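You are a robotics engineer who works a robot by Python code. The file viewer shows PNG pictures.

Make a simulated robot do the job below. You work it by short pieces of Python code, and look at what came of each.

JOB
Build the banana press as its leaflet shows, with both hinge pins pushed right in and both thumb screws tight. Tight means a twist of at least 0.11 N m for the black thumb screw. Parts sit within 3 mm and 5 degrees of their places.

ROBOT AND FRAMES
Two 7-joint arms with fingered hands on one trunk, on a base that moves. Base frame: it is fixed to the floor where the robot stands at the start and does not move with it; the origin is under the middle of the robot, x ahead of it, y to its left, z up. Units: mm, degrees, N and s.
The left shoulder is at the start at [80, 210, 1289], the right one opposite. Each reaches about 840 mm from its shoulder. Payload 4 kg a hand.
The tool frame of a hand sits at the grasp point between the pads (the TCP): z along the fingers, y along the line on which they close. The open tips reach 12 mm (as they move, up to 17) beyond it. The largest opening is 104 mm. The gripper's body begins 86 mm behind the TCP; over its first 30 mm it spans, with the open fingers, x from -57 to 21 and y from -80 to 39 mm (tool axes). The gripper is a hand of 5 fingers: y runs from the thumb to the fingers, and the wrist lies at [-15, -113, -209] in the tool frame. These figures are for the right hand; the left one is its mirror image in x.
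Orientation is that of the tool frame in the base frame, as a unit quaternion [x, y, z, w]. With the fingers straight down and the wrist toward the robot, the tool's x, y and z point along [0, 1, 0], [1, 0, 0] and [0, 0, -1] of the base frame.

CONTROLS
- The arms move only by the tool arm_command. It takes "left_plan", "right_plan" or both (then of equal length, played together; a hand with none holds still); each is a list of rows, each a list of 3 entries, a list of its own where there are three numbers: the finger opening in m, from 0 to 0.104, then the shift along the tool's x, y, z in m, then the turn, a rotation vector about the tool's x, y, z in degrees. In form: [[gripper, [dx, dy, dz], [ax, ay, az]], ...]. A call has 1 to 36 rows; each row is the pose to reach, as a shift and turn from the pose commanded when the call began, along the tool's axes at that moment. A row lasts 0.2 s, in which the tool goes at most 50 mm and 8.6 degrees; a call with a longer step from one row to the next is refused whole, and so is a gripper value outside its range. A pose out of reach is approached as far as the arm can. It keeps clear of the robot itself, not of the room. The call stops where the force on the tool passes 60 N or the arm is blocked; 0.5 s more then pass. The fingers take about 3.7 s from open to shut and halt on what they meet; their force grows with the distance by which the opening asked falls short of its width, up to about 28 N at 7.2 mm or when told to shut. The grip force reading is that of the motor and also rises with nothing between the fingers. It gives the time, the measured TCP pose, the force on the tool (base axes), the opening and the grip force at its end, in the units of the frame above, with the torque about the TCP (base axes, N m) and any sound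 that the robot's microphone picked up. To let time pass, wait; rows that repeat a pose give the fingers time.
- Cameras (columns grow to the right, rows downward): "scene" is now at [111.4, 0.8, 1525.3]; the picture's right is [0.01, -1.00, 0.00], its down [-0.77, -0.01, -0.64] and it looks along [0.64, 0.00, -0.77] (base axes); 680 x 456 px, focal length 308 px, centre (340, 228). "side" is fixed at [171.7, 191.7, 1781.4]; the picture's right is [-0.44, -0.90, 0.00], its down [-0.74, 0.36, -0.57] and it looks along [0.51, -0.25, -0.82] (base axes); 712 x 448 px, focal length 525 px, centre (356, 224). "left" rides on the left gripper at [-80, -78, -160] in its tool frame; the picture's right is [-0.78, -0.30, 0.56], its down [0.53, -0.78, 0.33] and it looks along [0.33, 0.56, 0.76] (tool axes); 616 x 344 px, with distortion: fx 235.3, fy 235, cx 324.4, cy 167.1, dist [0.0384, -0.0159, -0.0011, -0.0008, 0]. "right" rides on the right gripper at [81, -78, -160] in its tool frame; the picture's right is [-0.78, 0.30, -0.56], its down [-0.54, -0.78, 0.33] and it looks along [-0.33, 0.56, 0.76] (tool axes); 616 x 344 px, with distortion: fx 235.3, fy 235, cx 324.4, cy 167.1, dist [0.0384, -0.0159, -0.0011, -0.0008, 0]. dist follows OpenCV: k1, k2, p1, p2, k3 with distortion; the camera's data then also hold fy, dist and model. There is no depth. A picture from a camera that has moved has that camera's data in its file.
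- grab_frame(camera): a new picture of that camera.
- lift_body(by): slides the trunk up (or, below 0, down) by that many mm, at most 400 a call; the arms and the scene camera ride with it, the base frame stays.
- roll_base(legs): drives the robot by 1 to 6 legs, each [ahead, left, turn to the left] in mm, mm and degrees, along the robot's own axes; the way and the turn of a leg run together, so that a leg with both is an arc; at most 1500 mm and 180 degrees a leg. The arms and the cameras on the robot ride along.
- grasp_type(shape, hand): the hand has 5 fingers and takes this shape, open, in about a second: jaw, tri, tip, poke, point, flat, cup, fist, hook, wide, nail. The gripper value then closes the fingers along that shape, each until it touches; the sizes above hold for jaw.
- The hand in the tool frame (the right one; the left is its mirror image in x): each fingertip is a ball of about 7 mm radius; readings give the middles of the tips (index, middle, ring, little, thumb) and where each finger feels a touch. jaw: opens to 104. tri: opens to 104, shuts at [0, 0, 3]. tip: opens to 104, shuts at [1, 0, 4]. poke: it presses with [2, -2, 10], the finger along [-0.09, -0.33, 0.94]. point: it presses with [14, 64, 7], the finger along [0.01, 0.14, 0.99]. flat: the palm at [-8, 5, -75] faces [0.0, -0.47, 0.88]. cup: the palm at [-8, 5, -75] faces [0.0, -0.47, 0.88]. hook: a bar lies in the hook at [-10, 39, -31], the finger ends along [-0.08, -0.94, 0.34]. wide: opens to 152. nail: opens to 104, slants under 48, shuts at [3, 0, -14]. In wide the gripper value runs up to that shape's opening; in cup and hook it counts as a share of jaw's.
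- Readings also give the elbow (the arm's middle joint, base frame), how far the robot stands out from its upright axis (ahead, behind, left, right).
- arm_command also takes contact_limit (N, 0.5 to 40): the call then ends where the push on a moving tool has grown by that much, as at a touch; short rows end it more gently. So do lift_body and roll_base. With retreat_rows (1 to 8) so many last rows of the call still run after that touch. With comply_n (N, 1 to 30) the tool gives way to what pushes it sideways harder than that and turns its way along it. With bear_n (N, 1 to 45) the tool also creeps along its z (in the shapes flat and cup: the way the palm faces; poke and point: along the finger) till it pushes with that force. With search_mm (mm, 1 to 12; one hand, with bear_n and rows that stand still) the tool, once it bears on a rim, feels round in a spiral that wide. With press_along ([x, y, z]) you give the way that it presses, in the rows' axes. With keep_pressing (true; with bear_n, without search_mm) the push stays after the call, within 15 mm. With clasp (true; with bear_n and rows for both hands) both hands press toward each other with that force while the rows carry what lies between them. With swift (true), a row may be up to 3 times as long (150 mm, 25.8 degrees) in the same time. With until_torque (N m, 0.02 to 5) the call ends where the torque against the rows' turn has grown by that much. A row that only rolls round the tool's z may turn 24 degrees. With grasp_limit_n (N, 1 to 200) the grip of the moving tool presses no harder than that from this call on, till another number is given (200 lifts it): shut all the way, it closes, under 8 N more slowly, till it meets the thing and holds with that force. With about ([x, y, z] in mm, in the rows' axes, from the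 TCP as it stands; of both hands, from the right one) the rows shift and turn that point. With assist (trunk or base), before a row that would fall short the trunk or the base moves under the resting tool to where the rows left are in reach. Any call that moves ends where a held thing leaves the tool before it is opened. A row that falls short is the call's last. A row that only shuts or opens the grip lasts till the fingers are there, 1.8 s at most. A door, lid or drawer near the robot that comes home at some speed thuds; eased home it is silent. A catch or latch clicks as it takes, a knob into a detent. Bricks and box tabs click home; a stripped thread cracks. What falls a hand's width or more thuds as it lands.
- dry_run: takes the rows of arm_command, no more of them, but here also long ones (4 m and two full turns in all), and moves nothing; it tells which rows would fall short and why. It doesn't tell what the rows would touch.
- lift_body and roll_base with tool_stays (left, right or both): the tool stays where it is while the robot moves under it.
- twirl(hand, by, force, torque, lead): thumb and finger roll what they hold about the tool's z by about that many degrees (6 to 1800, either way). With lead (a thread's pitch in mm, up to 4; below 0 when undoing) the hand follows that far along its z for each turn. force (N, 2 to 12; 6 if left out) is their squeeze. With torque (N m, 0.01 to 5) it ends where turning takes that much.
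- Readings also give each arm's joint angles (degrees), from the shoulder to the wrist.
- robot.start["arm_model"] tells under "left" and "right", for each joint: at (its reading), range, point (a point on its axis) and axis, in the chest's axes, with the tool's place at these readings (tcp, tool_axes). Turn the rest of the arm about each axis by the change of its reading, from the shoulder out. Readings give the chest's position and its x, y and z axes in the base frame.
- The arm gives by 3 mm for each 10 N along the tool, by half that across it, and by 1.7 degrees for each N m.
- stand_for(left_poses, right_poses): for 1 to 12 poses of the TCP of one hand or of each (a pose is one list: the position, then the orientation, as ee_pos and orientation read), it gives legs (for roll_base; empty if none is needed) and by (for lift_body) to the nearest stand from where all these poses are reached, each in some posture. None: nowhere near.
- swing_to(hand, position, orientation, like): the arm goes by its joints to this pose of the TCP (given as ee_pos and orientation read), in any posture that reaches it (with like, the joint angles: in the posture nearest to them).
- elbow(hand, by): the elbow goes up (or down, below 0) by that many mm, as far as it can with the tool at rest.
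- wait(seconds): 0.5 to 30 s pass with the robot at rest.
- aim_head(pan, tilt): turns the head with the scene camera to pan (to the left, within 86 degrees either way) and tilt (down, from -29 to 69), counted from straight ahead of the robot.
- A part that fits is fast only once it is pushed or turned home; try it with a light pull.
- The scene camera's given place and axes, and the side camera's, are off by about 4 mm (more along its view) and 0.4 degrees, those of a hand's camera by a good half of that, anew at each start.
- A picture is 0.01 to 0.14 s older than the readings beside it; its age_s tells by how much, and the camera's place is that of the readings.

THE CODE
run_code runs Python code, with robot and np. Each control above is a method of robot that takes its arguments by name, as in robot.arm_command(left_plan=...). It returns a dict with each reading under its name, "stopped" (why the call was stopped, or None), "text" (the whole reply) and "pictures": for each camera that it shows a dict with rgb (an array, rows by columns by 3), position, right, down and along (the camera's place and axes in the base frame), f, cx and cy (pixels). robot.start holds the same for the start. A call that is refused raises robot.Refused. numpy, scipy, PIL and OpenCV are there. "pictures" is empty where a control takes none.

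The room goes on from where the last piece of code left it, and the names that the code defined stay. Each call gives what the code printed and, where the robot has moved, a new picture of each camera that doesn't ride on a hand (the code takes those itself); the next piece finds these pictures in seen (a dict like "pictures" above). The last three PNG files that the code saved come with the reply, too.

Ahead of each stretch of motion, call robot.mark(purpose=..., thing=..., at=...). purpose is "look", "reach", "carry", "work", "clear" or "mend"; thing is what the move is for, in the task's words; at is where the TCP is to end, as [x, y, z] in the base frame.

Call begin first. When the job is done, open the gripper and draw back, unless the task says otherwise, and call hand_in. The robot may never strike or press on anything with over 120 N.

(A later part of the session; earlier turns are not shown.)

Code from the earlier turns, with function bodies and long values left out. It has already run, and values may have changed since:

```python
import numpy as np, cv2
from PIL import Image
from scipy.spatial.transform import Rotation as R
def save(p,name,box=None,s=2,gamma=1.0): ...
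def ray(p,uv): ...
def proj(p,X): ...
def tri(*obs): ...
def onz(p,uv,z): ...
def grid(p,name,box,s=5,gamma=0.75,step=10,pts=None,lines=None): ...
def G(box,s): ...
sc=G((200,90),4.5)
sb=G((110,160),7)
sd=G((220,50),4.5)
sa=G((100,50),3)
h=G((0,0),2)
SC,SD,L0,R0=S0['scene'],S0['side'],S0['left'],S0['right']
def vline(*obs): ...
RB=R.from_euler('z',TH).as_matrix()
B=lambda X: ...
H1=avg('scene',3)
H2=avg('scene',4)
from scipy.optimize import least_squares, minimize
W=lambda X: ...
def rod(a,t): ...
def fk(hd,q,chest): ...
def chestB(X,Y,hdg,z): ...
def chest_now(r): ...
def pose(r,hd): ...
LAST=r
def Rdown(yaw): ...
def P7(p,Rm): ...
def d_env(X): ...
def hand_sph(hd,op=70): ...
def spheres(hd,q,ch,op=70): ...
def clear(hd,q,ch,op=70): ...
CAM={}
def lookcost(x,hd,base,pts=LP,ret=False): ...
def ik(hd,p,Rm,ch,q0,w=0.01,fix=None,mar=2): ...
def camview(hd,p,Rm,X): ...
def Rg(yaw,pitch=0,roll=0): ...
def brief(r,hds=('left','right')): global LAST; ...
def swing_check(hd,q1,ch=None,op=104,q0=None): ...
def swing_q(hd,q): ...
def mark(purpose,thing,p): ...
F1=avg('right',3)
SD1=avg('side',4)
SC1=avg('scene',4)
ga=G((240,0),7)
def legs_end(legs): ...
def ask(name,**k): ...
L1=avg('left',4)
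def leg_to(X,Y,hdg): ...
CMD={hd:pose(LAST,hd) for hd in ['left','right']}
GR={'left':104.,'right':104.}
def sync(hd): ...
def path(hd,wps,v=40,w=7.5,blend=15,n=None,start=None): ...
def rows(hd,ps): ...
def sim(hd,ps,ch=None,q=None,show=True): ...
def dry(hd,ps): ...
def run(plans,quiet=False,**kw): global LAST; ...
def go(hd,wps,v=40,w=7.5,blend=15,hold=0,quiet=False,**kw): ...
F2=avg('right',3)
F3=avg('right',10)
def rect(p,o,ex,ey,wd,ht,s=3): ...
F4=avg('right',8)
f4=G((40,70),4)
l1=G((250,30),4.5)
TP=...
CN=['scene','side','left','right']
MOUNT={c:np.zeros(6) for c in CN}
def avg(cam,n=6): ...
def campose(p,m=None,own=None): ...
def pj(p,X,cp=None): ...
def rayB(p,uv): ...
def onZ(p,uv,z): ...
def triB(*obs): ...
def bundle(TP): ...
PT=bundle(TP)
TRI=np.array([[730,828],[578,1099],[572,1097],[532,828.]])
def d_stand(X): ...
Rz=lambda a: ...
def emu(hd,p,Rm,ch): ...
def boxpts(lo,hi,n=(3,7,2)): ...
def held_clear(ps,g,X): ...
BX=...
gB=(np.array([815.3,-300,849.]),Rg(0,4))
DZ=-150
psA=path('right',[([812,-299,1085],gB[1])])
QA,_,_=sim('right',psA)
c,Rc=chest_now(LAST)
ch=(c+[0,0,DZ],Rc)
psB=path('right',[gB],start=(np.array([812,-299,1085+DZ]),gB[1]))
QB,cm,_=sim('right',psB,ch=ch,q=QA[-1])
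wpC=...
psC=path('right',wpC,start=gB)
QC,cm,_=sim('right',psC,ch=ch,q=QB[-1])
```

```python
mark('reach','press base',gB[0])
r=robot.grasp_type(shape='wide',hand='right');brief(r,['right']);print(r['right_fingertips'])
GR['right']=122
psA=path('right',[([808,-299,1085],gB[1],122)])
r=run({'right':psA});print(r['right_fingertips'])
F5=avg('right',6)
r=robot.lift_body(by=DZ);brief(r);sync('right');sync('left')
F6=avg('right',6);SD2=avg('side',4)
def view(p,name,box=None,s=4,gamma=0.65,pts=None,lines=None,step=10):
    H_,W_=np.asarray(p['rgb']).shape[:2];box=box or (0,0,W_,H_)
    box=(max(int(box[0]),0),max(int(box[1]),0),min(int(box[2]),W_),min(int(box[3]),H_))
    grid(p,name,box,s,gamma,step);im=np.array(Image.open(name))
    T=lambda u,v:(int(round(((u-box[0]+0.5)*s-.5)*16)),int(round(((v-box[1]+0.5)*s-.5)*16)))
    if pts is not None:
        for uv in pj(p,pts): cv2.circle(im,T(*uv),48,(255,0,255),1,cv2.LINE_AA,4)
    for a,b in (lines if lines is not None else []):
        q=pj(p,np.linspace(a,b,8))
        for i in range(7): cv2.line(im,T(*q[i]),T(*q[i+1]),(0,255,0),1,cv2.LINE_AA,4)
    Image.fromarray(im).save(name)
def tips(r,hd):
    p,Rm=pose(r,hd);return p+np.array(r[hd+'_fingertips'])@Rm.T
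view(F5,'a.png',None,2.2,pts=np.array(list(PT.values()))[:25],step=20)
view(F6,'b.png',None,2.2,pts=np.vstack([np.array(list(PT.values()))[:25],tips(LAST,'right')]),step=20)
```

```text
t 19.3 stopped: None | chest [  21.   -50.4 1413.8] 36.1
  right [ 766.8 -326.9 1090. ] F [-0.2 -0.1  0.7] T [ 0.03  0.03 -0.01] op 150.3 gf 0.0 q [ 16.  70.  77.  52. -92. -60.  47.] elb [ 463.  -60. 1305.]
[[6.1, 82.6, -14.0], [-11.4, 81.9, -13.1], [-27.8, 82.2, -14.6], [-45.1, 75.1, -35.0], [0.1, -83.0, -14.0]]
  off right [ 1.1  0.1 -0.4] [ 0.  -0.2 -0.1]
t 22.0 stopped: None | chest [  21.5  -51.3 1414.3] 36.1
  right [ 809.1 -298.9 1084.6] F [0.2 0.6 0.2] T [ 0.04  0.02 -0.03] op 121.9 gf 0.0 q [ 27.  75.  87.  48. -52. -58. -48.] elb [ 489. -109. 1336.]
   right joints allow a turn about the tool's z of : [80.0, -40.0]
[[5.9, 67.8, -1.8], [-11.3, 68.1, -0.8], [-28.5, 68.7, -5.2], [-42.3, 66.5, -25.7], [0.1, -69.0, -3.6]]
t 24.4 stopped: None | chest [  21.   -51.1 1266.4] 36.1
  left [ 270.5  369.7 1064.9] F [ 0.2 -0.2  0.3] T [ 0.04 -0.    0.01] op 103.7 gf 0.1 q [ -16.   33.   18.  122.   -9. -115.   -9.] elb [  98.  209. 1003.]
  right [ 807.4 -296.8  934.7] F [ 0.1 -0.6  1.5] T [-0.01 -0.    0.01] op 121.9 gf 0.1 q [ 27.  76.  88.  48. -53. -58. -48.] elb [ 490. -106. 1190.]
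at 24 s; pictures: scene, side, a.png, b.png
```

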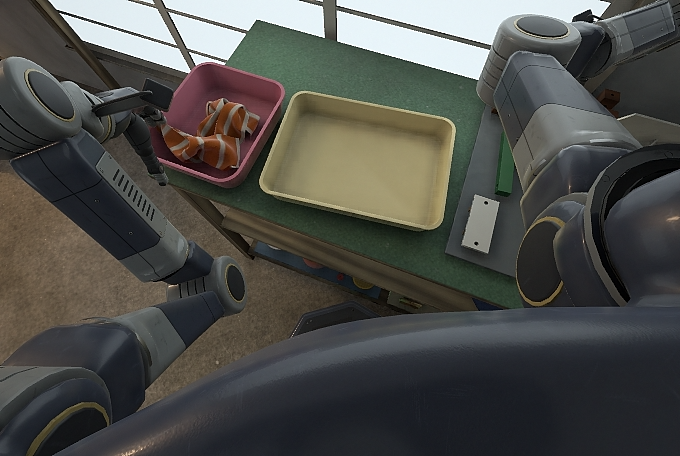

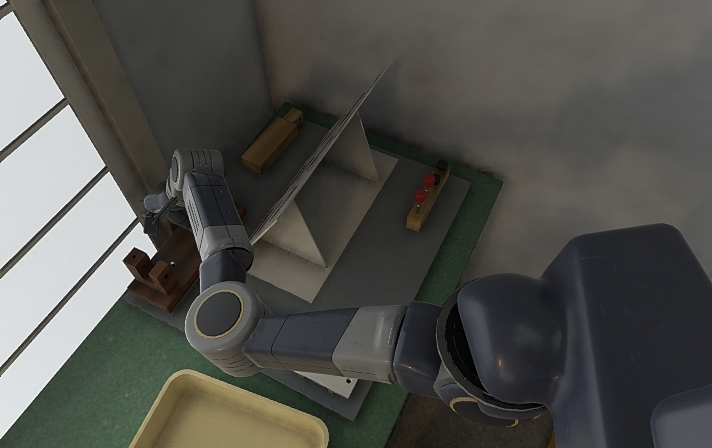

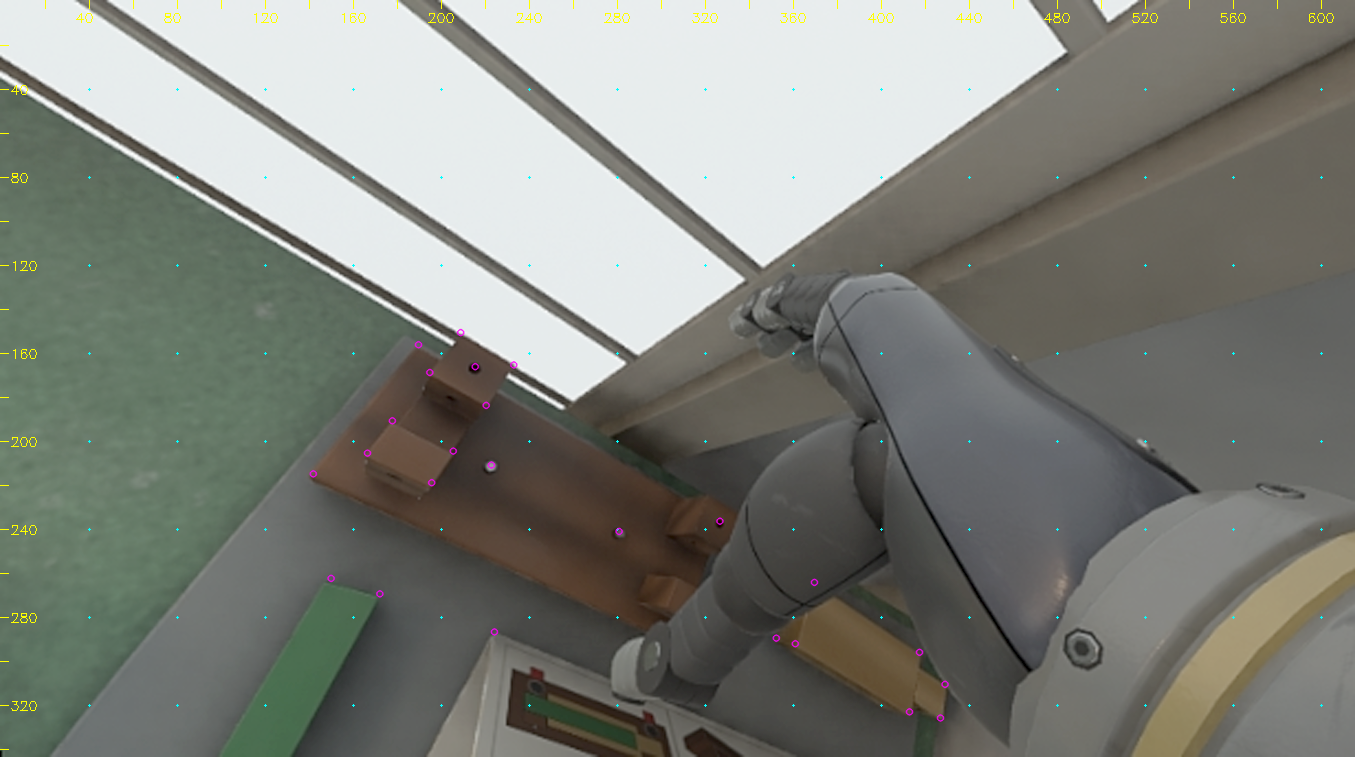

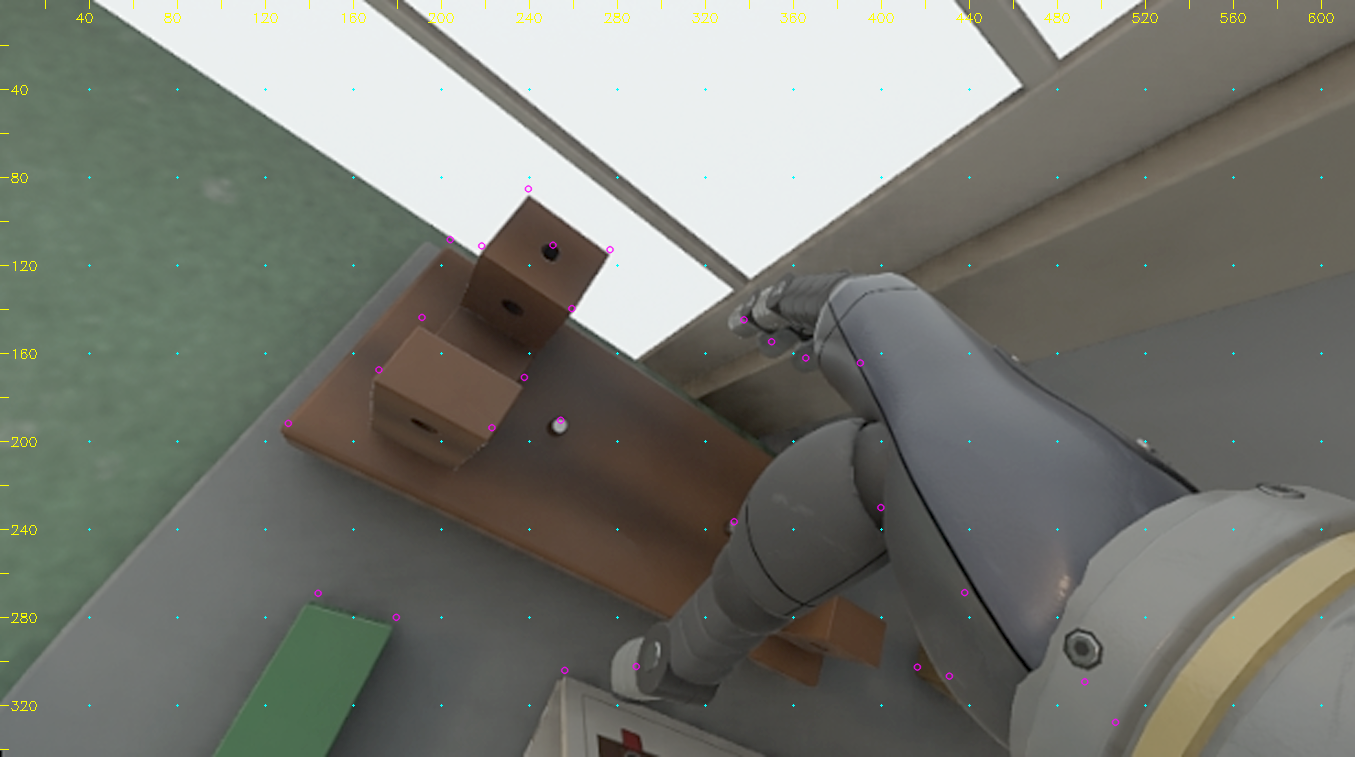

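```python
for F in (F5,F6):
    p,Rm=pose(F['rd'],'right');campose(F);print(F['_c'],Rm.T@(F['_c']-p),np.degrees(R.from_matrix(CAM['right'][1].T@Rm.T@F['_R']).as_rotvec()))
print(np.degrees(R.from_matrix(F5['_R'].T@F6['_R']).as_rotvec()))
print([robot.grab_frame(camera='right')['pictures']['right']['position'] for i in range(3)], F6['right'].tolist())
view(F5,'a.png',(130,140,350,300),6,0.6)
view(F6,'b.png',(115,75,345,315),5,0.6)
```

```text
[ 741.932 -218.314 1248.4  ] [  80.463  -78.17  -158.9  ] [-0.033 -0.06  -0.22 ]
[ 740.722 -217.262 1098.3  ] [  79.459  -77.665 -158.734] [-0.114 -0.129 -0.174]
[-0.081 -0.07   0.046]
[array([ 720.4,  277.3, 1098.3]), array([ 720.4,  277.3, 1098.3]), array([ 720.4,  277.3, 1098.3])] [0.736, -0.4143, 0.5353]
at 24 s; pictures: a.png, b.png
```

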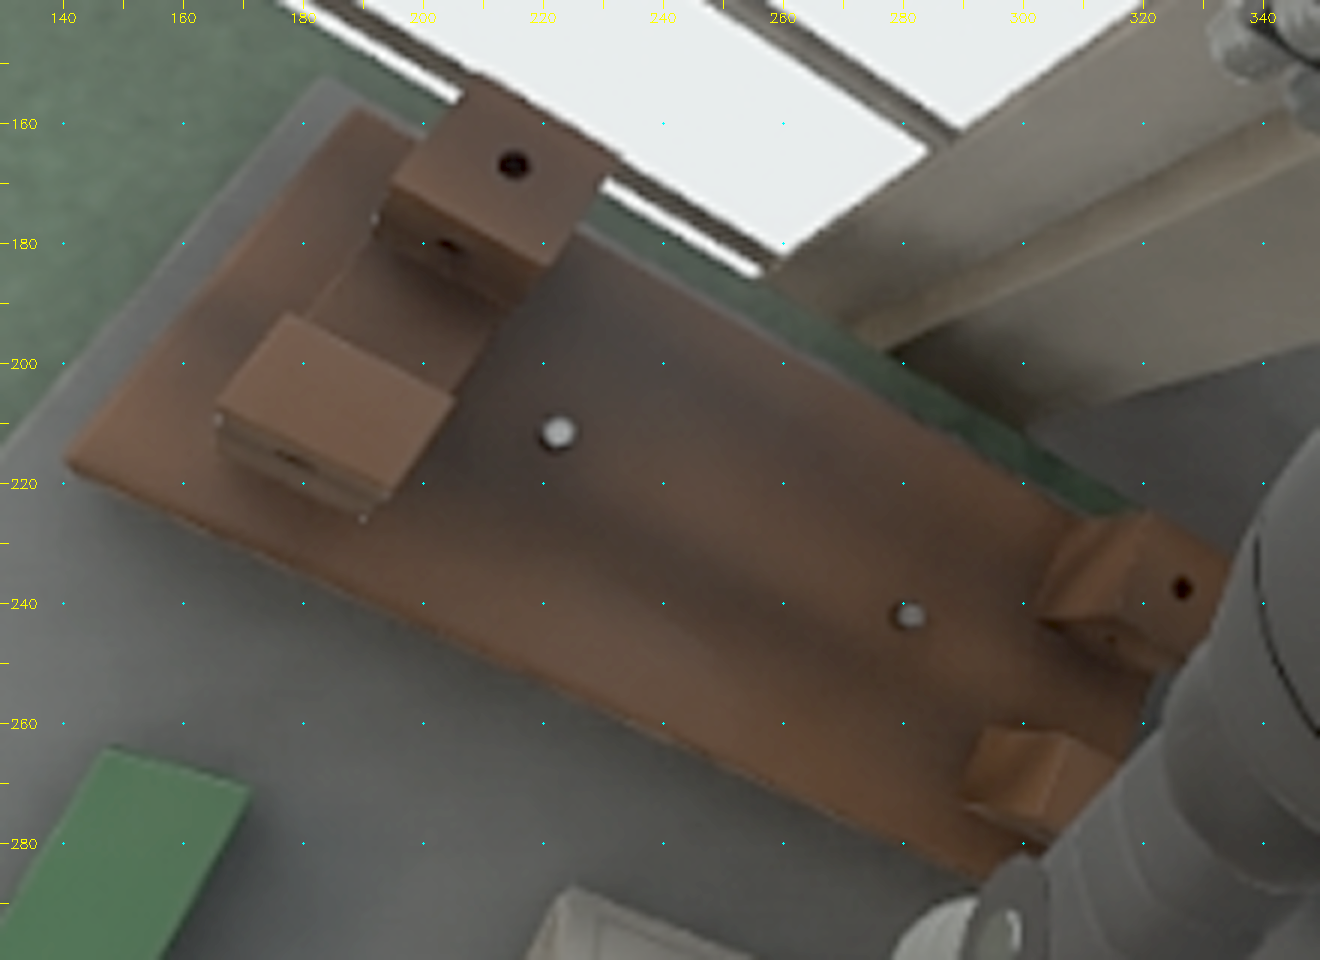

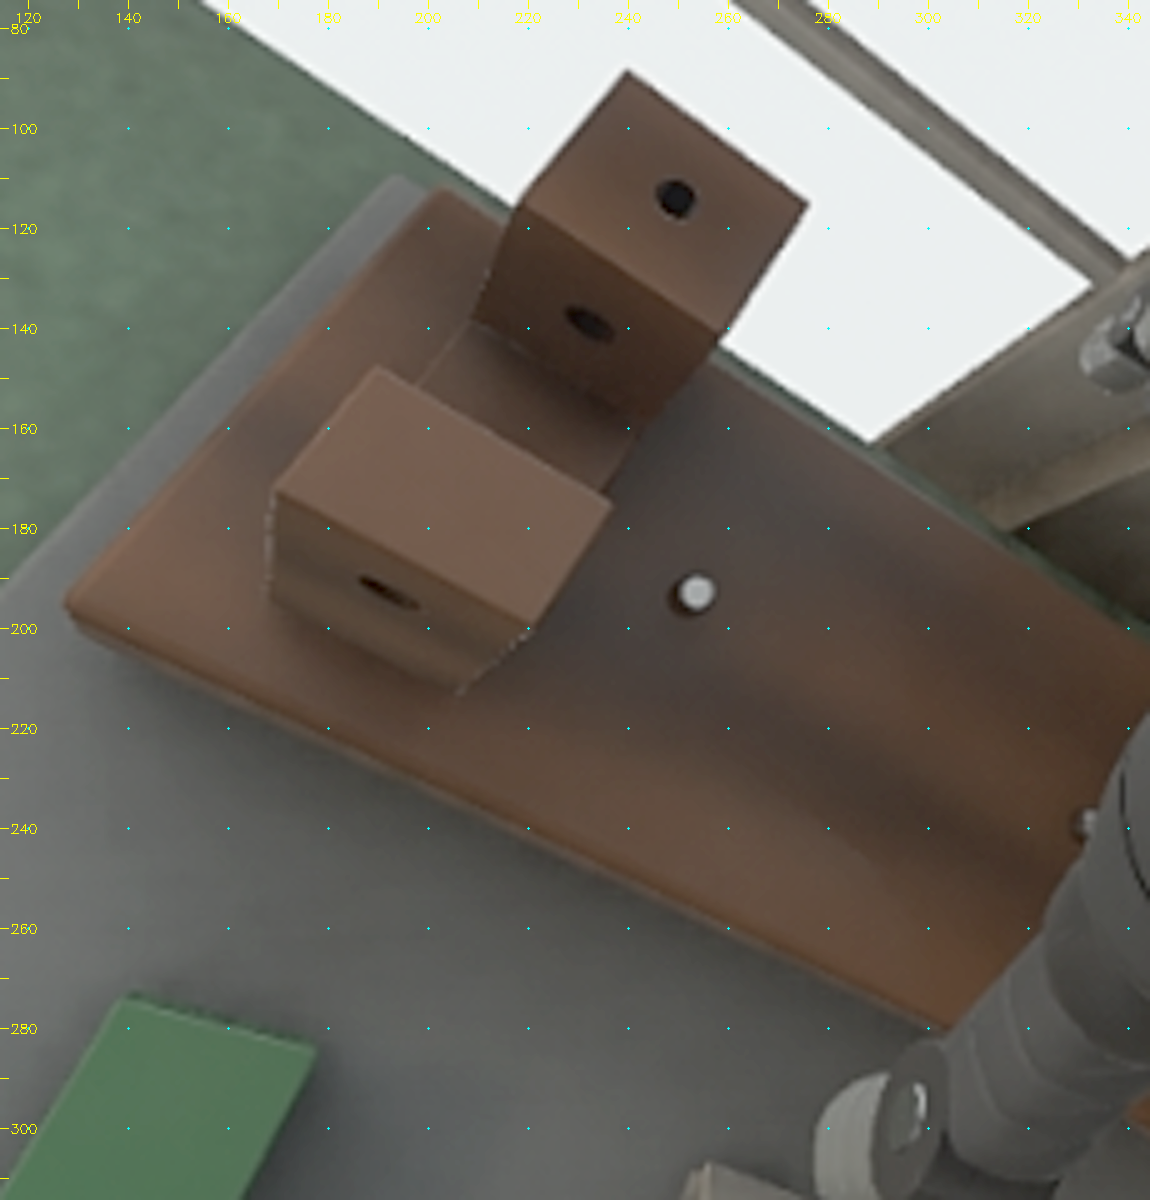

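```python
f5=G((130,140),6);f6=G((115,75),5);v22=G((0,0),2.2)
add={'postR hole':[(F5,f5(1182,588))],
'postL hole':[(F5,f5(513,165)),(F6,f6(677,199))],
'stud R':[(F5,f5(910,615))],'stud L':[(F5,f5(559,432)),(F6,f6(696,592))],
'base top NL':[(F5,f5(62,460)),(F6,f6(62,601))],'base top FL':[(F5,f5(356,103)),(F6,f6(441,185))],
'postL FL':[(F6,f6(627,69))],'postL NL':[(F5,f5(392,180)),(F6,f6(519,201))],'postL NR':[(F5,f5(545,267)),(F6,f6(722,335))],'postL FR':[(F6,f6(809,204))],
'thinL FL':[(F5,f5(286,314)),(F6,f6(378,366))],'thinL NL':[(F5,f5(215,403)),(F6,f6(275,489))],'thinL NR':[(F5,f5(393,488)),(F6,f6(535,626))],'thinL FR':[(F5,f5(454,398)),(F6,f6(612,504))],
'green far L':[(F5,f5(106,744)),(F6,f6(123,993))],'green far R':[(F5,f5(252,789)),(F6,f6(318,1048))],
'stand foot far-left':[(F5,f5(570,886)),(F6,f6(706,1163))],
'blk top NR':[(F5,v22(912,716))],'tongue N':[(F5,v22(940,721))],
'holeL thick in':[(SD,sb(239,746)),(F5,f5(449,246)),(F6,f6(589,324))],
'holeL thin out':[(SD,sb(394,815)),(F5,f5(294,458)),(F6,f6(389,592)),(L0,l1(178,470))],
'holeR thick in':[(SD,sb(702,268)),(F5,f5(1110,638)),(L1,l1(423,281))],
'holeR thin out':[(SD,sb(840,331)),(L0,l1(379,153)),(L1,l1(486,291))],
'bridge FL':[(SD,sb(233,824)),(F6,f6(471,320)),(F5,f5(372,228))],
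'thinL bot NL':[(SD,sb(407,946)),(F6,f6(268,598))],
'thinL bot NR':[(SD,sb(481,857)),(F6,f6(459,693)),(F5,f5(362,518))],
'mat far-left':[(F5,f5(326,73)),(F6,f6(394,172))],
}
for k,v in add.items(): TP[k]=TP.get(k,[])+v
TP['postL NR']=TP['postL NR'][1:]
PT=bundle(TP)
for k,o in TP.items(): print(k,*[a.round(1) for a in triB(*o)])
```

```text
scene [-4.74  2.41 -0.91  0.1  -0.03  0.41] +- [2.52 2.66 2.23 0.17 0.15 0.17]
side [-0.04  2.7  -1.77 -0.29 -0.11 -0.12] +- [2.11 2.18 2.09 0.16 0.15 0.15]
left [ 3.14 -0.92  1.87  0.14 -0.12  0.01] +- [1.55 1.28 1.48 0.14 0.16 0.14]
right [ 1.61 -0.86 -2.29  0.07 -0.33 -0.17] +- [1.07 0.77 1.24 0.1  0.1  0.09]
  own scene [-0.13  0.07 -0.01  0.01 -0.01  0.03]
  own side [-0.    0.08 -0.02 -0.02 -0.01 -0.01]
  own left [-0.19 -0.09  0.03  0.   -0.09 -0.02]
  own left [ 0.47 -0.01  0.07  0.03  0.06  0.02]
  own right [ 0.33  0.39  0.3  -0.11 -0.04  0.  ]
  own right [-0.18  0.39  0.65 -0.01 -0.03 -0.02]
  own right [-0.07 -0.77  0.    0.1   0.06 -0.03]
  own right [ 0.09  0.14 -0.57  0.01  0.01  0.01]
  own right [ 0.06 -0.17 -0.37 -0.04 -0.03 -0.02]
  own right [-0.07 -0.14 -0.13  0.07 -0.05  0.03]
  own scene [ 0.  0. -0. -0.  0. -0.]
postR hole [ 844.  -411.3  913. ] [-0.4  0.1  0.2 -0.1  0.1 -0.1  0.   0.   0.   0.   0.  -0.1]
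postL hole [ 844.9 -211.2  937.7] [ 0.2  0.1  0.  -0.  -0.1  0.1  0.1  0.  -0.  -0.   0.  -0.1]
stud R [ 813.5 -358.3  868.5] [ 0.4 -0.3 -0.  -0.3  0.1 -0.4  0.3  0.1 -0.3  0.1 -0.4 -0.1]
stud L [ 814.  -254.1  870.8] [-0.1 -0.3 -0.1  0.   0.2  0.  -0.1 -0.2 -0.2 -0.  -0.1  0.2]
base top NL [ 765.5 -171.9  864.2] [-0.3  0.8 -0.9 -0.1  0.1  0.7  0.4 -0.4  0.4  0.5]
base top FL [ 863.  -172.2  863.7] [-0.   0.3  0.1  0.1  0.1  0.2  0.1 -0.2]
postL FL [ 858.2 -194.5  938.6] [-0.2 -0.4  0.2 -0.3 -0.5 -0.1]
postL NL [ 830.  -194.4  936.6] [-0.6 -0.1  0.4 -0.4 -0.3  0.  -0.3 -0.1]
postL NR [ 828.6 -227.8  939.2] [-0.6  0.3 -0.2  0.2  0.5  0.4]
postL FR [ 857.4 -227.9  939.1] [ 0.2 -0.5 -0.4  0.1  0.   0.3]
thinL FL [ 798.1 -194.3  938.2] [ 0.1 -0.1  0.1 -0.1 -0.1 -0.1 -0.1 -0. ]
thinL NL [ 779.  -194.2  937.3] [ 0.1  0.1  0.1  0.1  0.1  0.   0.  -0.1]
thinL NR [ 778.8 -227.4  938.3] [ 0.3  0.3  0.6 -0.1 -0.2 -0.2 -0.1 -0.4]
thinL FR [ 798.3 -227.4  936.8] [-0.   0.   0.3 -0.2 -0.2 -0.1 -0.1 -0.1]
blk top FL [ 854.8 -558.3  858.9] [ 0.1 -0.5 -0.   0.1 -0.2  0.3]
blk top NL [ 800.8 -557.7  853.9] [ 0.4  0.6 -0.6 -0.1  0.2 -0.4]
blk bot NL [ 800.8 -552.1  833.6] [-0.7 -0.3  0.7 -0.3 -0.2  0.3]
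blk top NR [ 791.5 -706.6  859.9] [-0.  -0.5  0.5  0.  -0.6 -0.2]
blk top FR [ 846.1 -710.9  857.8] [-0.  -0.1 -0.1  0.1]
tongue F [ 830.3 -753.3  858.4] [ 0.  0.  0. -0.]
tongue N [ 799.2 -749.   860. ] [ 0.1  0.6  0.2 -0.4  0.2 -0.1]
green far L [ 720.  -212.3  849.5] [ 0.   0.3 -0.2  0.9  0.   0.2 -0.5  0.1  0.2  1.4 -0.6 -0.1  0.6  0.2  0.8  0.4]
green far R [ 722.2 -241.   851.3] [ 0.2 -0.4  0.2 -0.2  0.5 -0.4 -0.1 -0.1 -0.1  0.  -0.2 -0.3 -0.2  0. ]
stand foot far-left [ 725.7 -318.   835.9] [-0.2 -0.  -0.2 -0.6  0.2  0.   0.2 -0.1 -0.2 -0.5 -0.5  0.3 -0.2 -0. ]
stand foot near-left [ 534.3 -317.   832.3] [ 0.2  0.   0.  -0.5 -0.   0.   0.1  0.1 -0.  -0.1  0.1  0.3 -0.4  0. ]
stand top-left [ 574.8 -316.4 1096.6] [-0.2  0.1 -0.9 -0.2  0.1 -0.2  0.6  0.2  0.1  0. ]
mat near-left [ 359.2 -154.9  827.7] [-0.5 -0.3  0.1  0.3  0.2 -0.3  0.1 -0.3 -0.3  0.4  0.  -0.2]
plate hole near [ 395.7 -207.8  846.3] [ 0.   0.3  0.5  0.1 -0.3 -0.1 -0.  -0.   0.   0.1 -0.1  0.2]
plate hole far [ 500.  -208.5  845.9] [ 0.2  0.2  0.1 -0.  -0.2  0.1 -0.   0.  -0.1  0.1 -0.2  0.   0.1 -0.1]
pin1 head [ 424.7 -587.5  927.9] [-0.1  0.4 -0.2  0.1  0.1  0.1  0.3 -0. ]
pin2 head [ 423.8 -634.2  926.6] [ 0.  -0.1  0.1 -0.1 -0.1  0.1]
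stand foot near-right [ 528.6 -728.9  841.4] [-0.   0.   0.1  0. ]
stand top-right [ 573.8 -737.7 1093.6] [ 0.4 -0.3 -0.  -0.2 -0.3  0.3]
rack corner [ 411.3 -570.8  829.4] [-0.2 -0.1 -0.1 -0.6  0.  -0.3  0.5 -0.1]
board corner [-155.9 -715.4    8.9] [-0.  -0.2 -0.3 -0.2  0.  -0.  -0.2  0.5]
mat near-right [ 352.8 -751.6  825.5] [ 0.3  0.7 -0.3  0. ]
mat far-left [ 875.7 -157.8  831.9] [ 0.5  0.1 -0.1 -0.1 -0.3  0.2  0.2 -0.2]
bench far-right [ 889.4 -808.5  810.3] [ 0.   0.1  0.1 -0.1]
green near top R [ 541.9 -257.   848.9] [ 0.1 -0.2 -0.3  0.5  0.1  0.3 -0.2  0.2  0.  -0.   0.8 -0.4]
holeL thick in [ 830.4 -210.4  913.7] [ 0.4 -0.3  0.6 -0.  -0.5 -0.1]
holeL thin out [ 778.6 -210.4  915.9] [-0.1  0.1  0.4  0.2 -0.1  0.1 -0.6  0.6]
holeR thick in [ 828.9 -410.2  889.3] [-0.3  0.5  0.9  0.3 -0.   0.7]
holeR thin out [ 776.6 -409.4  891.9] [ 0.1 -0.   0.   0.1 -0.1 -0.1]
bridge FL [ 829.6 -194.6  893.1] [-0.2  0.5  0.3 -0.5 -0.1  0.9]
thinL bot NL [ 778.8 -194.3  867.7] [ 0.1 -0.  -0.  -0.1]
thinL bot NR [ 779.2 -227.7  864.2] [ 0.6 -0.3 -0.1 -0.1 -0.  -0.3]
at 24 s; pictures: none, as the robot has not moved
```

```python
CMD['right']=(np.array([808,-298.3,935.]),gB[1])
gB=(np.array([813.8,-301,847.]),Rg(-0.3,4))
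r=go('right',[([813.8,-301,876],gB[1],116)],v=25)
r=go('right',[gB],v=5,contact_limit=8)
if not r['stopped']:
    r=run({'right':[(gB[0],gB[1],80)]*3});print(r['right_fingertips'])
F7=avg('right',3);view(F7,'a.png',None,2.2,step=20)
```

```text
off right [-1.2  1.9 -0.6] [0.  0.1 0.1]
t 26.3 stopped: None | chest [  21.2  -51.2 1266.3] 36.1
  right [ 812.6 -299.1  875.4] F [-0.7  0.3 -1.1] T [-0.02  0.01  0.01] op 115.3 gf 0.0 q [ 31.  70.  87.  39. -51. -50. -46.] elb [ 481. -129. 1162.]
   right joints allow a turn about the tool's z of : [70.0, -30.0]
  off right [ 0.1  1.3 -0.3] [0.  0.1 0.1]
t 28.0 stopped: None | chest [  21.2  -51.2 1266.1] 36.1
  right [ 813.9 -299.7  846.7] F [-0.2  0.9  0.4] T [0.   0.   0.03] op 115.3 gf 0.1 q [ 33.  68.  89.  34. -52. -46. -46.] elb [ 482. -141. 1151.]
   right joints allow a turn about the tool's z of : [60.0, -30.0]
  off right [-0.5  1.5  1.9] [-0.   0.7  0.4]
t 29.7 stopped: None | chest [  20.6  -51.  1266.2] 36.1
  right [ 813.3 -299.5  848.9] F [0.2 0.8 3.3] T [0.02 0.47 0.14] op 91.3 gf 27.8 q [ 34.  68.  89.  33. -53. -47. -45.] elb [ 483. -143. 1153.]
   left_mean force : [0.12, 0.19, 0.04]
   right_mean force : [1.35, 0.94, 1.44]
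   right_touch : [[8.7, 49.4, -21.1], [-11.5, 51.2, 4.0], [-28.9, 50.3, 0.0], None, [0.9, -50.8, -13.3]]
   right joints allow a turn about the tool's z of : [60.0, -30.0]
[[5.3, 55.5, 1.6], [-10.5, 55.3, 2.8], [-27.5, 54.9, 0.1], [-43.1, 57.2, -18.7], [0.2, -58.6, 2.0]]
at 30 s; pictures: scene, side, a.png
```

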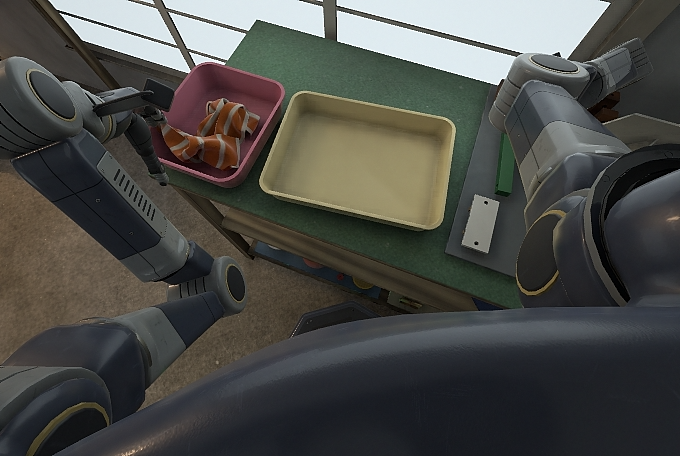

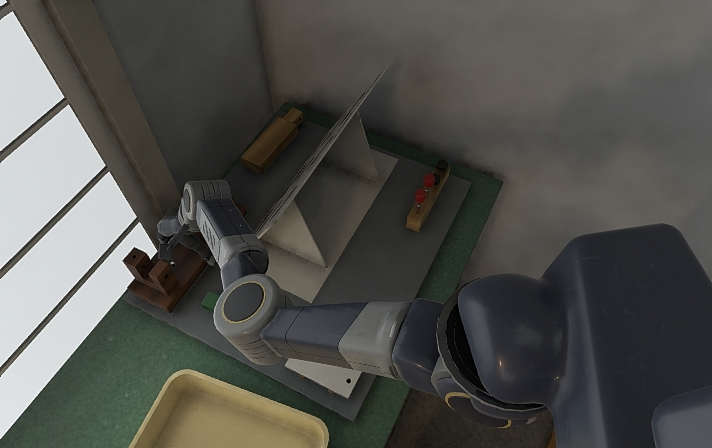

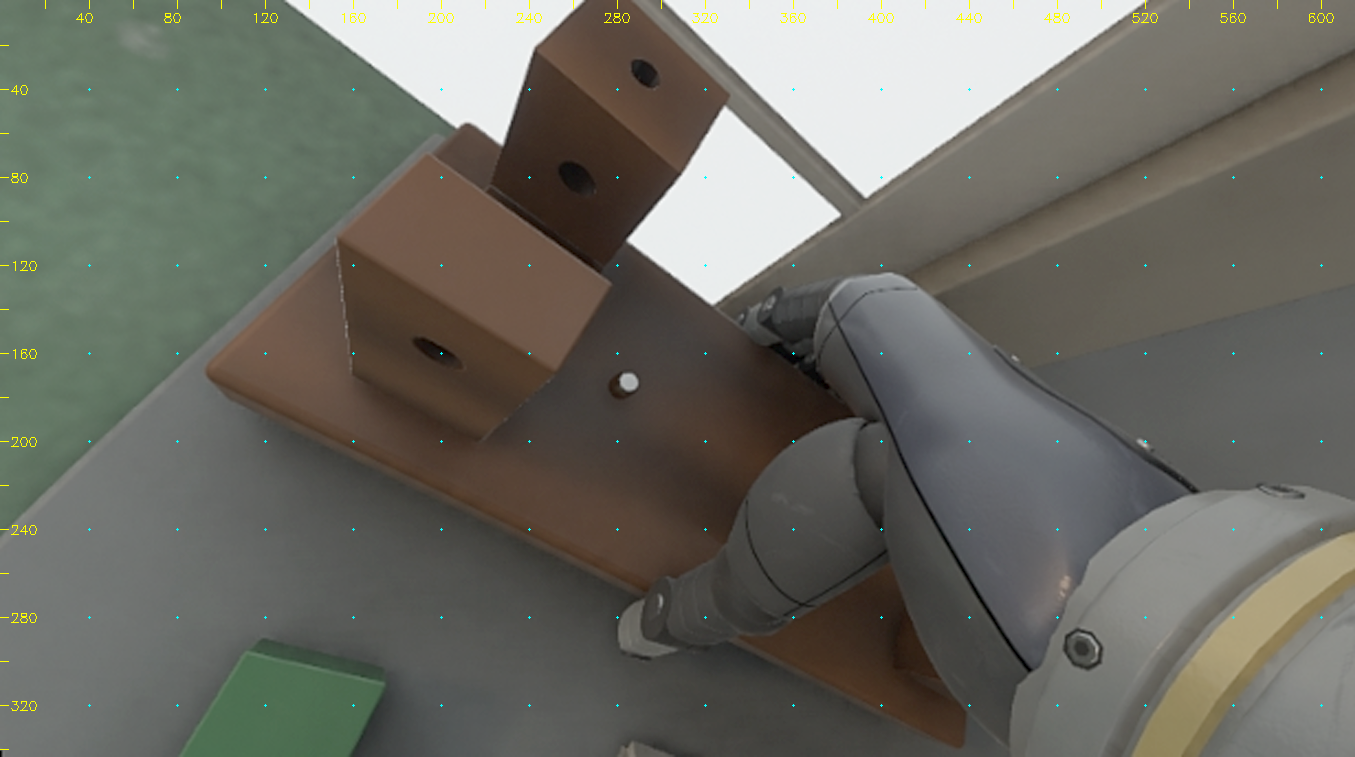

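```python
mark('carry','press base',[413,-422,847])
r=go('right',[(gB[0]+[0,2,22],None)],v=5,contact_limit=25)
F8=avg('right',4);view(F8,'a.png',None,2.2,step=20)
```

```text
off right [7.5 2.4 7.2] [ 0.1 -0.5  0.1]
t 31.4 stopped: None | chest [  21.9  -51.2 1265.5] 36.2
  right [ 821.3 -296.6  876.2] F [ 9.1 -0.6  3.3] T [-0.01 -0.32 -0.06] op 50.4 gf 22.5 q [ 32.  70.  88.  37. -52. -49. -46.] elb [ 487. -134. 1164.]
   right_touch : [[5.9, 42.2, 8.1], [-10.9, 42.1, 8.4], None, None, None]
   right joints allow a turn about the tool's z of : [70.0, -30.0]
at 31 s; pictures: scene, side, a.png
```

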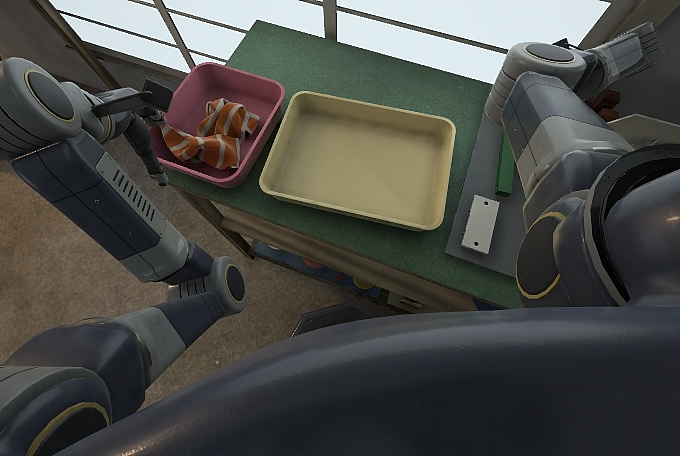

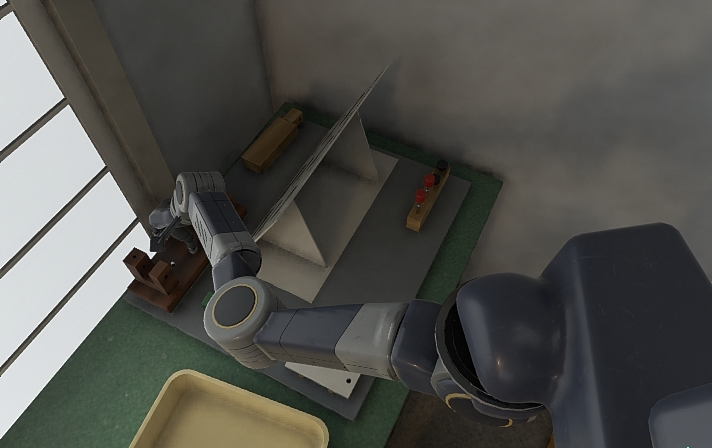

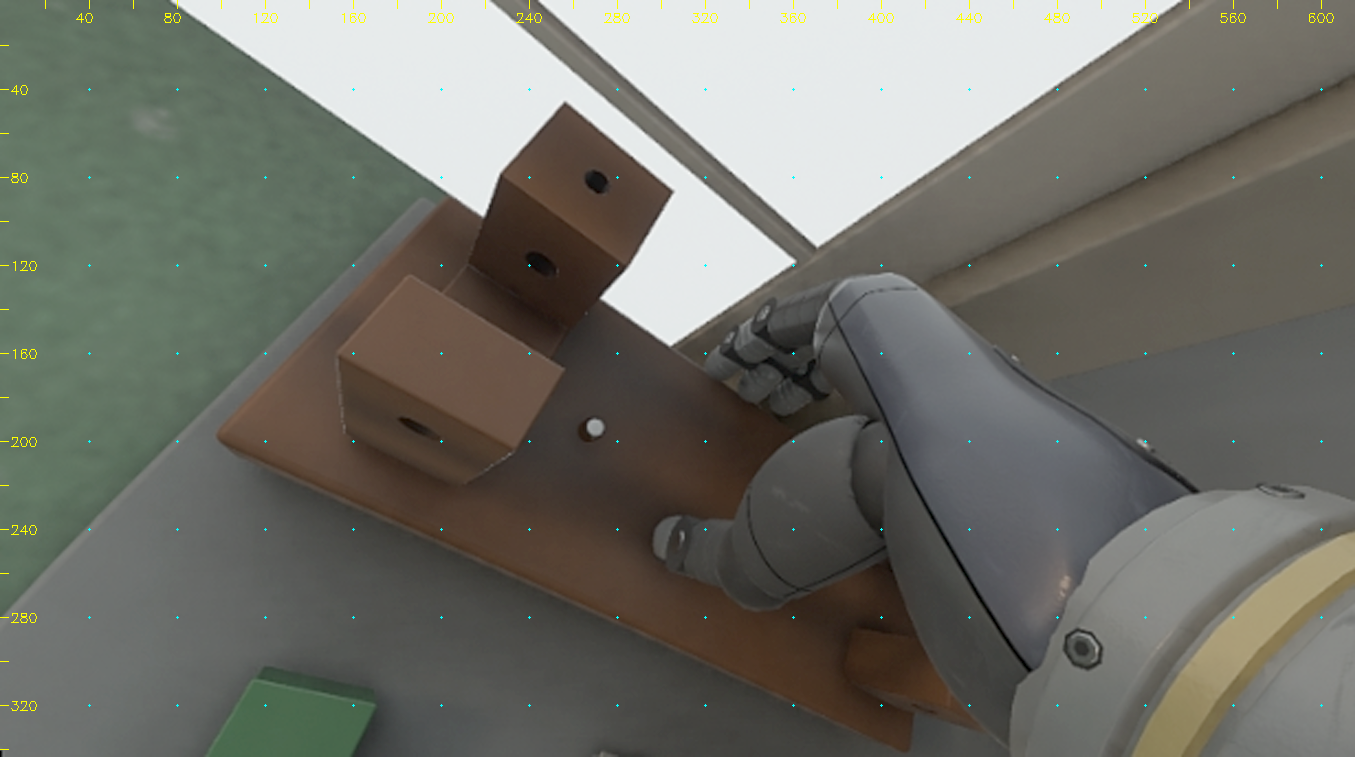

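```python
print(LAST['text'])
SD3=avg('side',6)
def shift(a,b,box):
    A=cv2.cvtColor(np.asarray(a['rgb']),cv2.COLOR_RGB2GRAY).astype(np.float32);Bm=cv2.cvtColor(np.asarray(b['rgb']),cv2.COLOR_RGB2GRAY).astype(np.float32)
    M=np.array([[1,0,box[0]],[0,1,box[1]]],np.float32)
    cc,M=cv2.findTransformECC(A[box[1]:box[3],box[0]:box[2]],Bm,M,cv2.MOTION_TRANSLATION,(3,100,1e-5),None,1)
    return round(cc,3),(M[:,2]-box[:2]).round(2)
print('tall fork',shift(SD2,SD3,(118,244,150,285)),'corner',shift(SD2,SD3,(150,285,185,316)),'ref rack',shift(SD2,SD3,(400,150,455,235)),'low end',shift(SD,SD3,(236,198,250,225)))
for k,uv in [('postL hole',v22(597,181)),('stud L',v22(595,427)),('thinL NL',v22(337,356)),('base top NL',v22(216,434)),('green far R',v22(377,706)),('green far L',v22(253,680))]:
    print(k,onZ(F8,uv,PT[k][2]).round(1),PT[k].round(1))
for k,uv in [('postL hole',v22(645,73)),('stud L',v22(629,382)),('thinL NL',v22(337,238)),('base top NL',v22(205,369)),('green far R',v22(386,684)),('green far L',v22(245,652))]:
    print(k,onZ(F7,uv,PT[k][2]).round(1),PT[k].round(1))
```

```text
time: 31.4
left_ee_pos: [-8.9, 459.0, 1065.4]
left_orientation: [0.143, 0.99, 0.0, -0.001]
left_wrist_force: [0.2, -0.5, 0.9]
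left_torque: [0.0, -0.01, -0.01]
left_opening: 103.7
left_grasp_force: 0.1
left_shape: jaw
left_fingertips: [[-6.1, 57.4, 3.4], [11.0, 59.6, 4.3], [28.9, 59.4, -0.2], [42.7, 57.0, -19.7], [-0.3, -59.9, 1.8]]
left_joint angles: [-15.9, 32.6, 17.7, 121.6, -8.8, -115.2, -8.7]
left_elbow: [-49.2, 225.6, 1003.0]
right_ee_pos: [832.6, 263.2, 876.2]
right_orientation: [0.444, 0.895, -0.027, -0.014]
right_wrist_force: [7.6, 5.1, 3.3]
right_torque: [0.18, -0.26, -0.06]
right_opening: 50.4
right_grasp_force: 22.5
right_shape: wide
right_fingertips: [[5.5, 45.9, 4.9], [-11.4, 44.1, 3.7], [-26.0, 47.2, 0.4], [-43.0, 58.6, -19.7], [-1.0, -25.5, 4.8]]
right_touch: [[5.9, 42.2, 8.1], [-10.9, 42.1, 8.4], -, -, -]
right_joint angles: [31.5, 70.3, 88.1, 37.2, -52.2, -49.1, -45.5]
right_elbow: [467.8, 189.6, 1164.3]
right joints allow a turn about the tool's z of: [70.0, -30.0]
trunk travel left (down, up): [-641.0, 199.0]
robot x, y, heading: [46.4, -28.8, 73.8]
stands out: [564.0, 270.0, 288.0, 750.0]
chest position: [48.5, -27.4, 1265.5]
chest axes: [[0.283, 0.9591, -0.0032], [-0.9591, 0.283, 0.0013], [0.0021, 0.0027, 1.0]]
head pan, tilt: [-15.0, 68.6]
tall fork (0.998, array([0.08, 0.13])) corner (0.988, array([0.14, 0.13])) ref rack (0.992, array([ 0.03, -0.01])) low end (0.758, array([ 4.65, -6.02]))
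postL hole [ 845.1 -211.6  937.7] [ 844.9 -211.2  937.7]
stud L [ 814.3 -254.8  870.8] [ 813.9 -254.1  870.8]
thinL NL [ 778.4 -194.8  937.3] [ 779.  -194.2  937.3]
base top NL [ 765.6 -171.9  864.1] [ 765.4 -171.9  864.1]
green far R [ 721.8 -242.2  851.3] [ 722.2 -241.   851.3]
green far L [ 719.  -212.4  849.6] [ 720.  -212.3  849.6]
postL hole [ 844.5 -211.2  937.7] [ 844.9 -211.2  937.7]
stud L [ 814.1 -254.4  870.8] [ 813.9 -254.1  870.8]
thinL NL [ 778.4 -194.2  937.3] [ 779.  -194.2  937.3]
base top NL [ 765.3 -171.4  864.1] [ 765.4 -171.9  864.1]
green far R [ 721.3 -241.4  851.3] [ 722.2 -241.   851.3]
green far L [ 718.4 -211.6  849.6] [ 720.  -212.3  849.6]
at 31 s; pictures: none, as the robot has not moved
```

```python
mark('mend','press base',[814,-228,886])
CMD['right']=(gB[0]+[0,2,22],gB[1]);GR['right']=90
r=go('right',[([814,-296,887],None,90),([814,-268,886],None,50)],v=12)
r=go('right',[([814,-226,886],None)],v=2.5,contact_limit=28)
F9=avg('right',3);SD4=avg('side',4)
print('tall fork',shift(SD2,SD4,(118,244,140,285)),'corner',shift(SD2,SD4,(150,295,180,316)))
view(F9,'a.png',None,2.2,step=20,pts=np.array(list(PT.values()))[:25])
```

```text
off right [ 1.  -0.6  0.6] [-0.1 -0.1  0.1]
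t 32.9 stopped: None | chest [  20.8  -51.5 1266.7] 36.1
  right [ 815.  -268.6  886.6] F [-0.1 -0.4 -0.8] T [-0.05  0.02 -0.03] op 51.8 gf 0.1 q [ 25.  71.  88.  43. -52. -51. -44.] elb [ 481. -102. 1165.]
   right joints allow a turn about the tool's z of : [70.0, -40.0]
  off right [-0.  -6.7  1.7] [ 0.1  0.  -0.4]
t 37.1 stopped: None | chest [  21.1  -53.5 1265.6] 36.1
  right [ 814.  -232.7  887.7] F [  1.4 -11.4   0.8] T [0.31 0.13 0.06] op 49.9 gf 0.1 q [ 20.  71.  89.  46. -54. -50. -40.] elb [ 474.  -77. 1164.]
   right_touch : [[9.8, 32.3, 2.8], None, None, None, [8.5, -42.3, -47.3]]
   right joints allow a turn about the tool's z of : [70.0, -40.0]
tall fork (0.763, array([-2.14,  9.92])) corner (0.959, array([4.56, 3.96]))
at 37 s; pictures: scene, side, a.png
```

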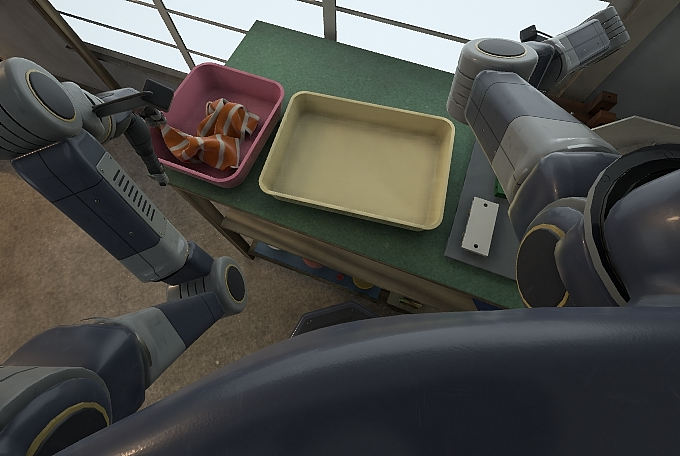

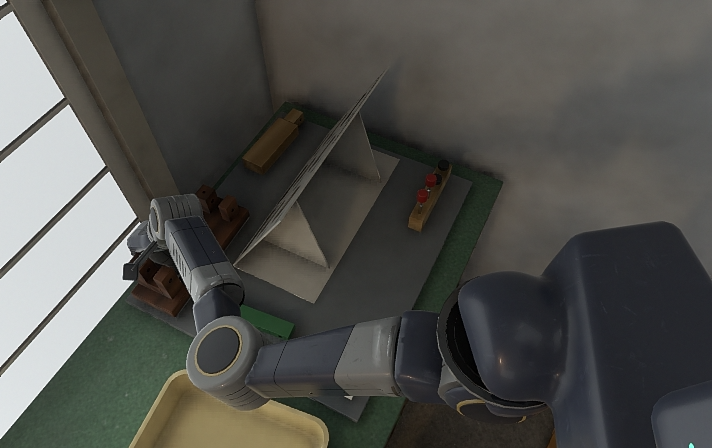

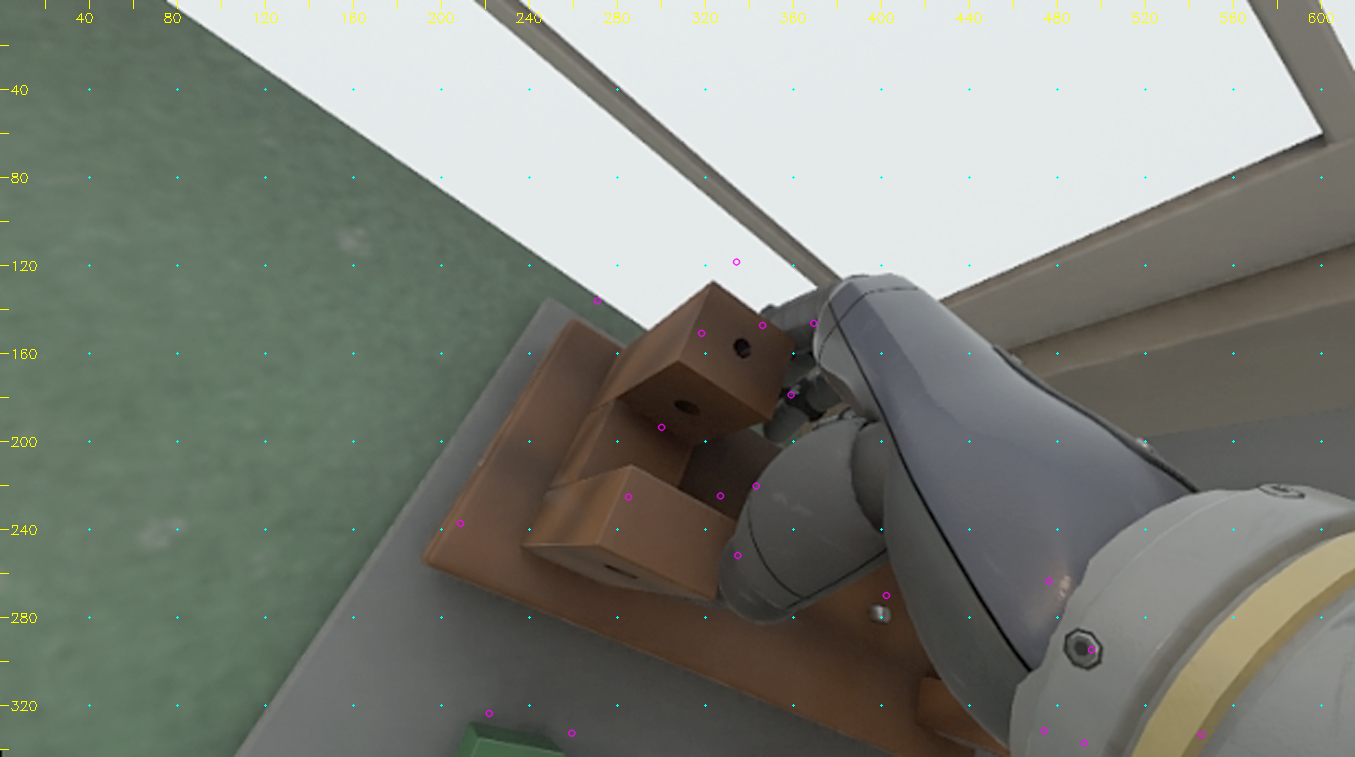

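```python
def disp(a,b,box,z):
    cc,s=shift(a,b,box);c=np.array([(box[0]+box[2])/2,(box[1]+box[3])/2]);return cc,s,onZ(a,c,z).round(0),(onZ(a,c+s,z)-onZ(a,c,z)).round(1)
for n,box,z in [('rack',(400,155,455,235),860),('block',(236,120,290,178),850),('stand foot',(295,280,330,308),830),('stand foot R',(385,150,405,172),830),('mat NR',(460,172,480,200),828),('mat NL',(335,405,368,428),828),('base corner',(150,298,180,318),850),('tray',(290,405,340,447),880),('bench corner',(485,170,515,200),826),('window',(20,60,100,200),826)]:
    try: print(n,*disp(SD2,SD4,box,z))
    except Exception as e: print(n,'fail')
for k,uv in [('postL hole',v22(742,348)),('postL FL',v22(713,282)),('thinL NL',v22(594,544)),('base top NL',v22(422,559)),('base top FL',v22(571,319)),('stud R',v22(881,613)),('mat far-left',v22(547,297))]:
    print(k,onZ(F9,uv,PT[k][2]).round(1),PT[k].round(1))
view(SD4,'a.png',(110,50,520,440),3,0.6)
view(SD2,'b.png',(110,50,520,440),3,0.6)
```

```text
rack 0.942 [ 1.7  -0.13] [ 424. -648.  860.] [-3.2 -2.  -0. ]
block 0.907 [1.14 0.38] [ 827. -609.  850.] [-3.1 -0.2 -0. ]
stand foot 0.981 [2.15 1.06] [ 542. -336.  830.] [-5.   0.1  0. ]
stand foot R 0.989 [1.19 0.14] [ 537. -731.  830.] [-2.7 -0.9  0. ]
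mat NR 0.917 [ 0.88 -0.41] [ 352. -740.  828.] [-1.4 -2.   0. ]
mat NL 0.941 [3.74 0.53] [ 365. -159.  828.] [-6.3 -2.1  0. ]
base corner 0.952 [4.6  3.89] [ 776. -174.  850.] [-13.1   2.6   0. ]
tray 0.997 [-0.   -0.01] [ 405. -107.  880.] [ 0. -0.  0.]
bench corner 0.998 [ 0.01 -0.07] [ 291. -776.  826.] [ 0.  -0.2 -0. ]
window 1.0 [-0.01  0.  ] [1331. -453.  826.] [0. 0. 0.]
postL hole [ 833.3 -207.5  937.7] [ 844.9 -211.2  937.7]
postL FL [ 846.1 -190.3  938.6] [ 858.2 -194.5  938.6]
thinL NL [ 766.3 -191.4  937.3] [ 779.  -194.2  937.3]
base top NL [ 752.3 -167.7  864.1] [ 765.4 -171.9  864.1]
base top FL [ 849.1 -167.1  863.7] [ 863.  -172.2  863.7]
stud R [ 804.9 -356.7  868.6] [ 813.5 -358.3  868.6]
mat far-left [ 868.6 -155.4  831.9] [ 875.7 -157.8  831.9]
at 37 s; pictures: a.png, b.png
```

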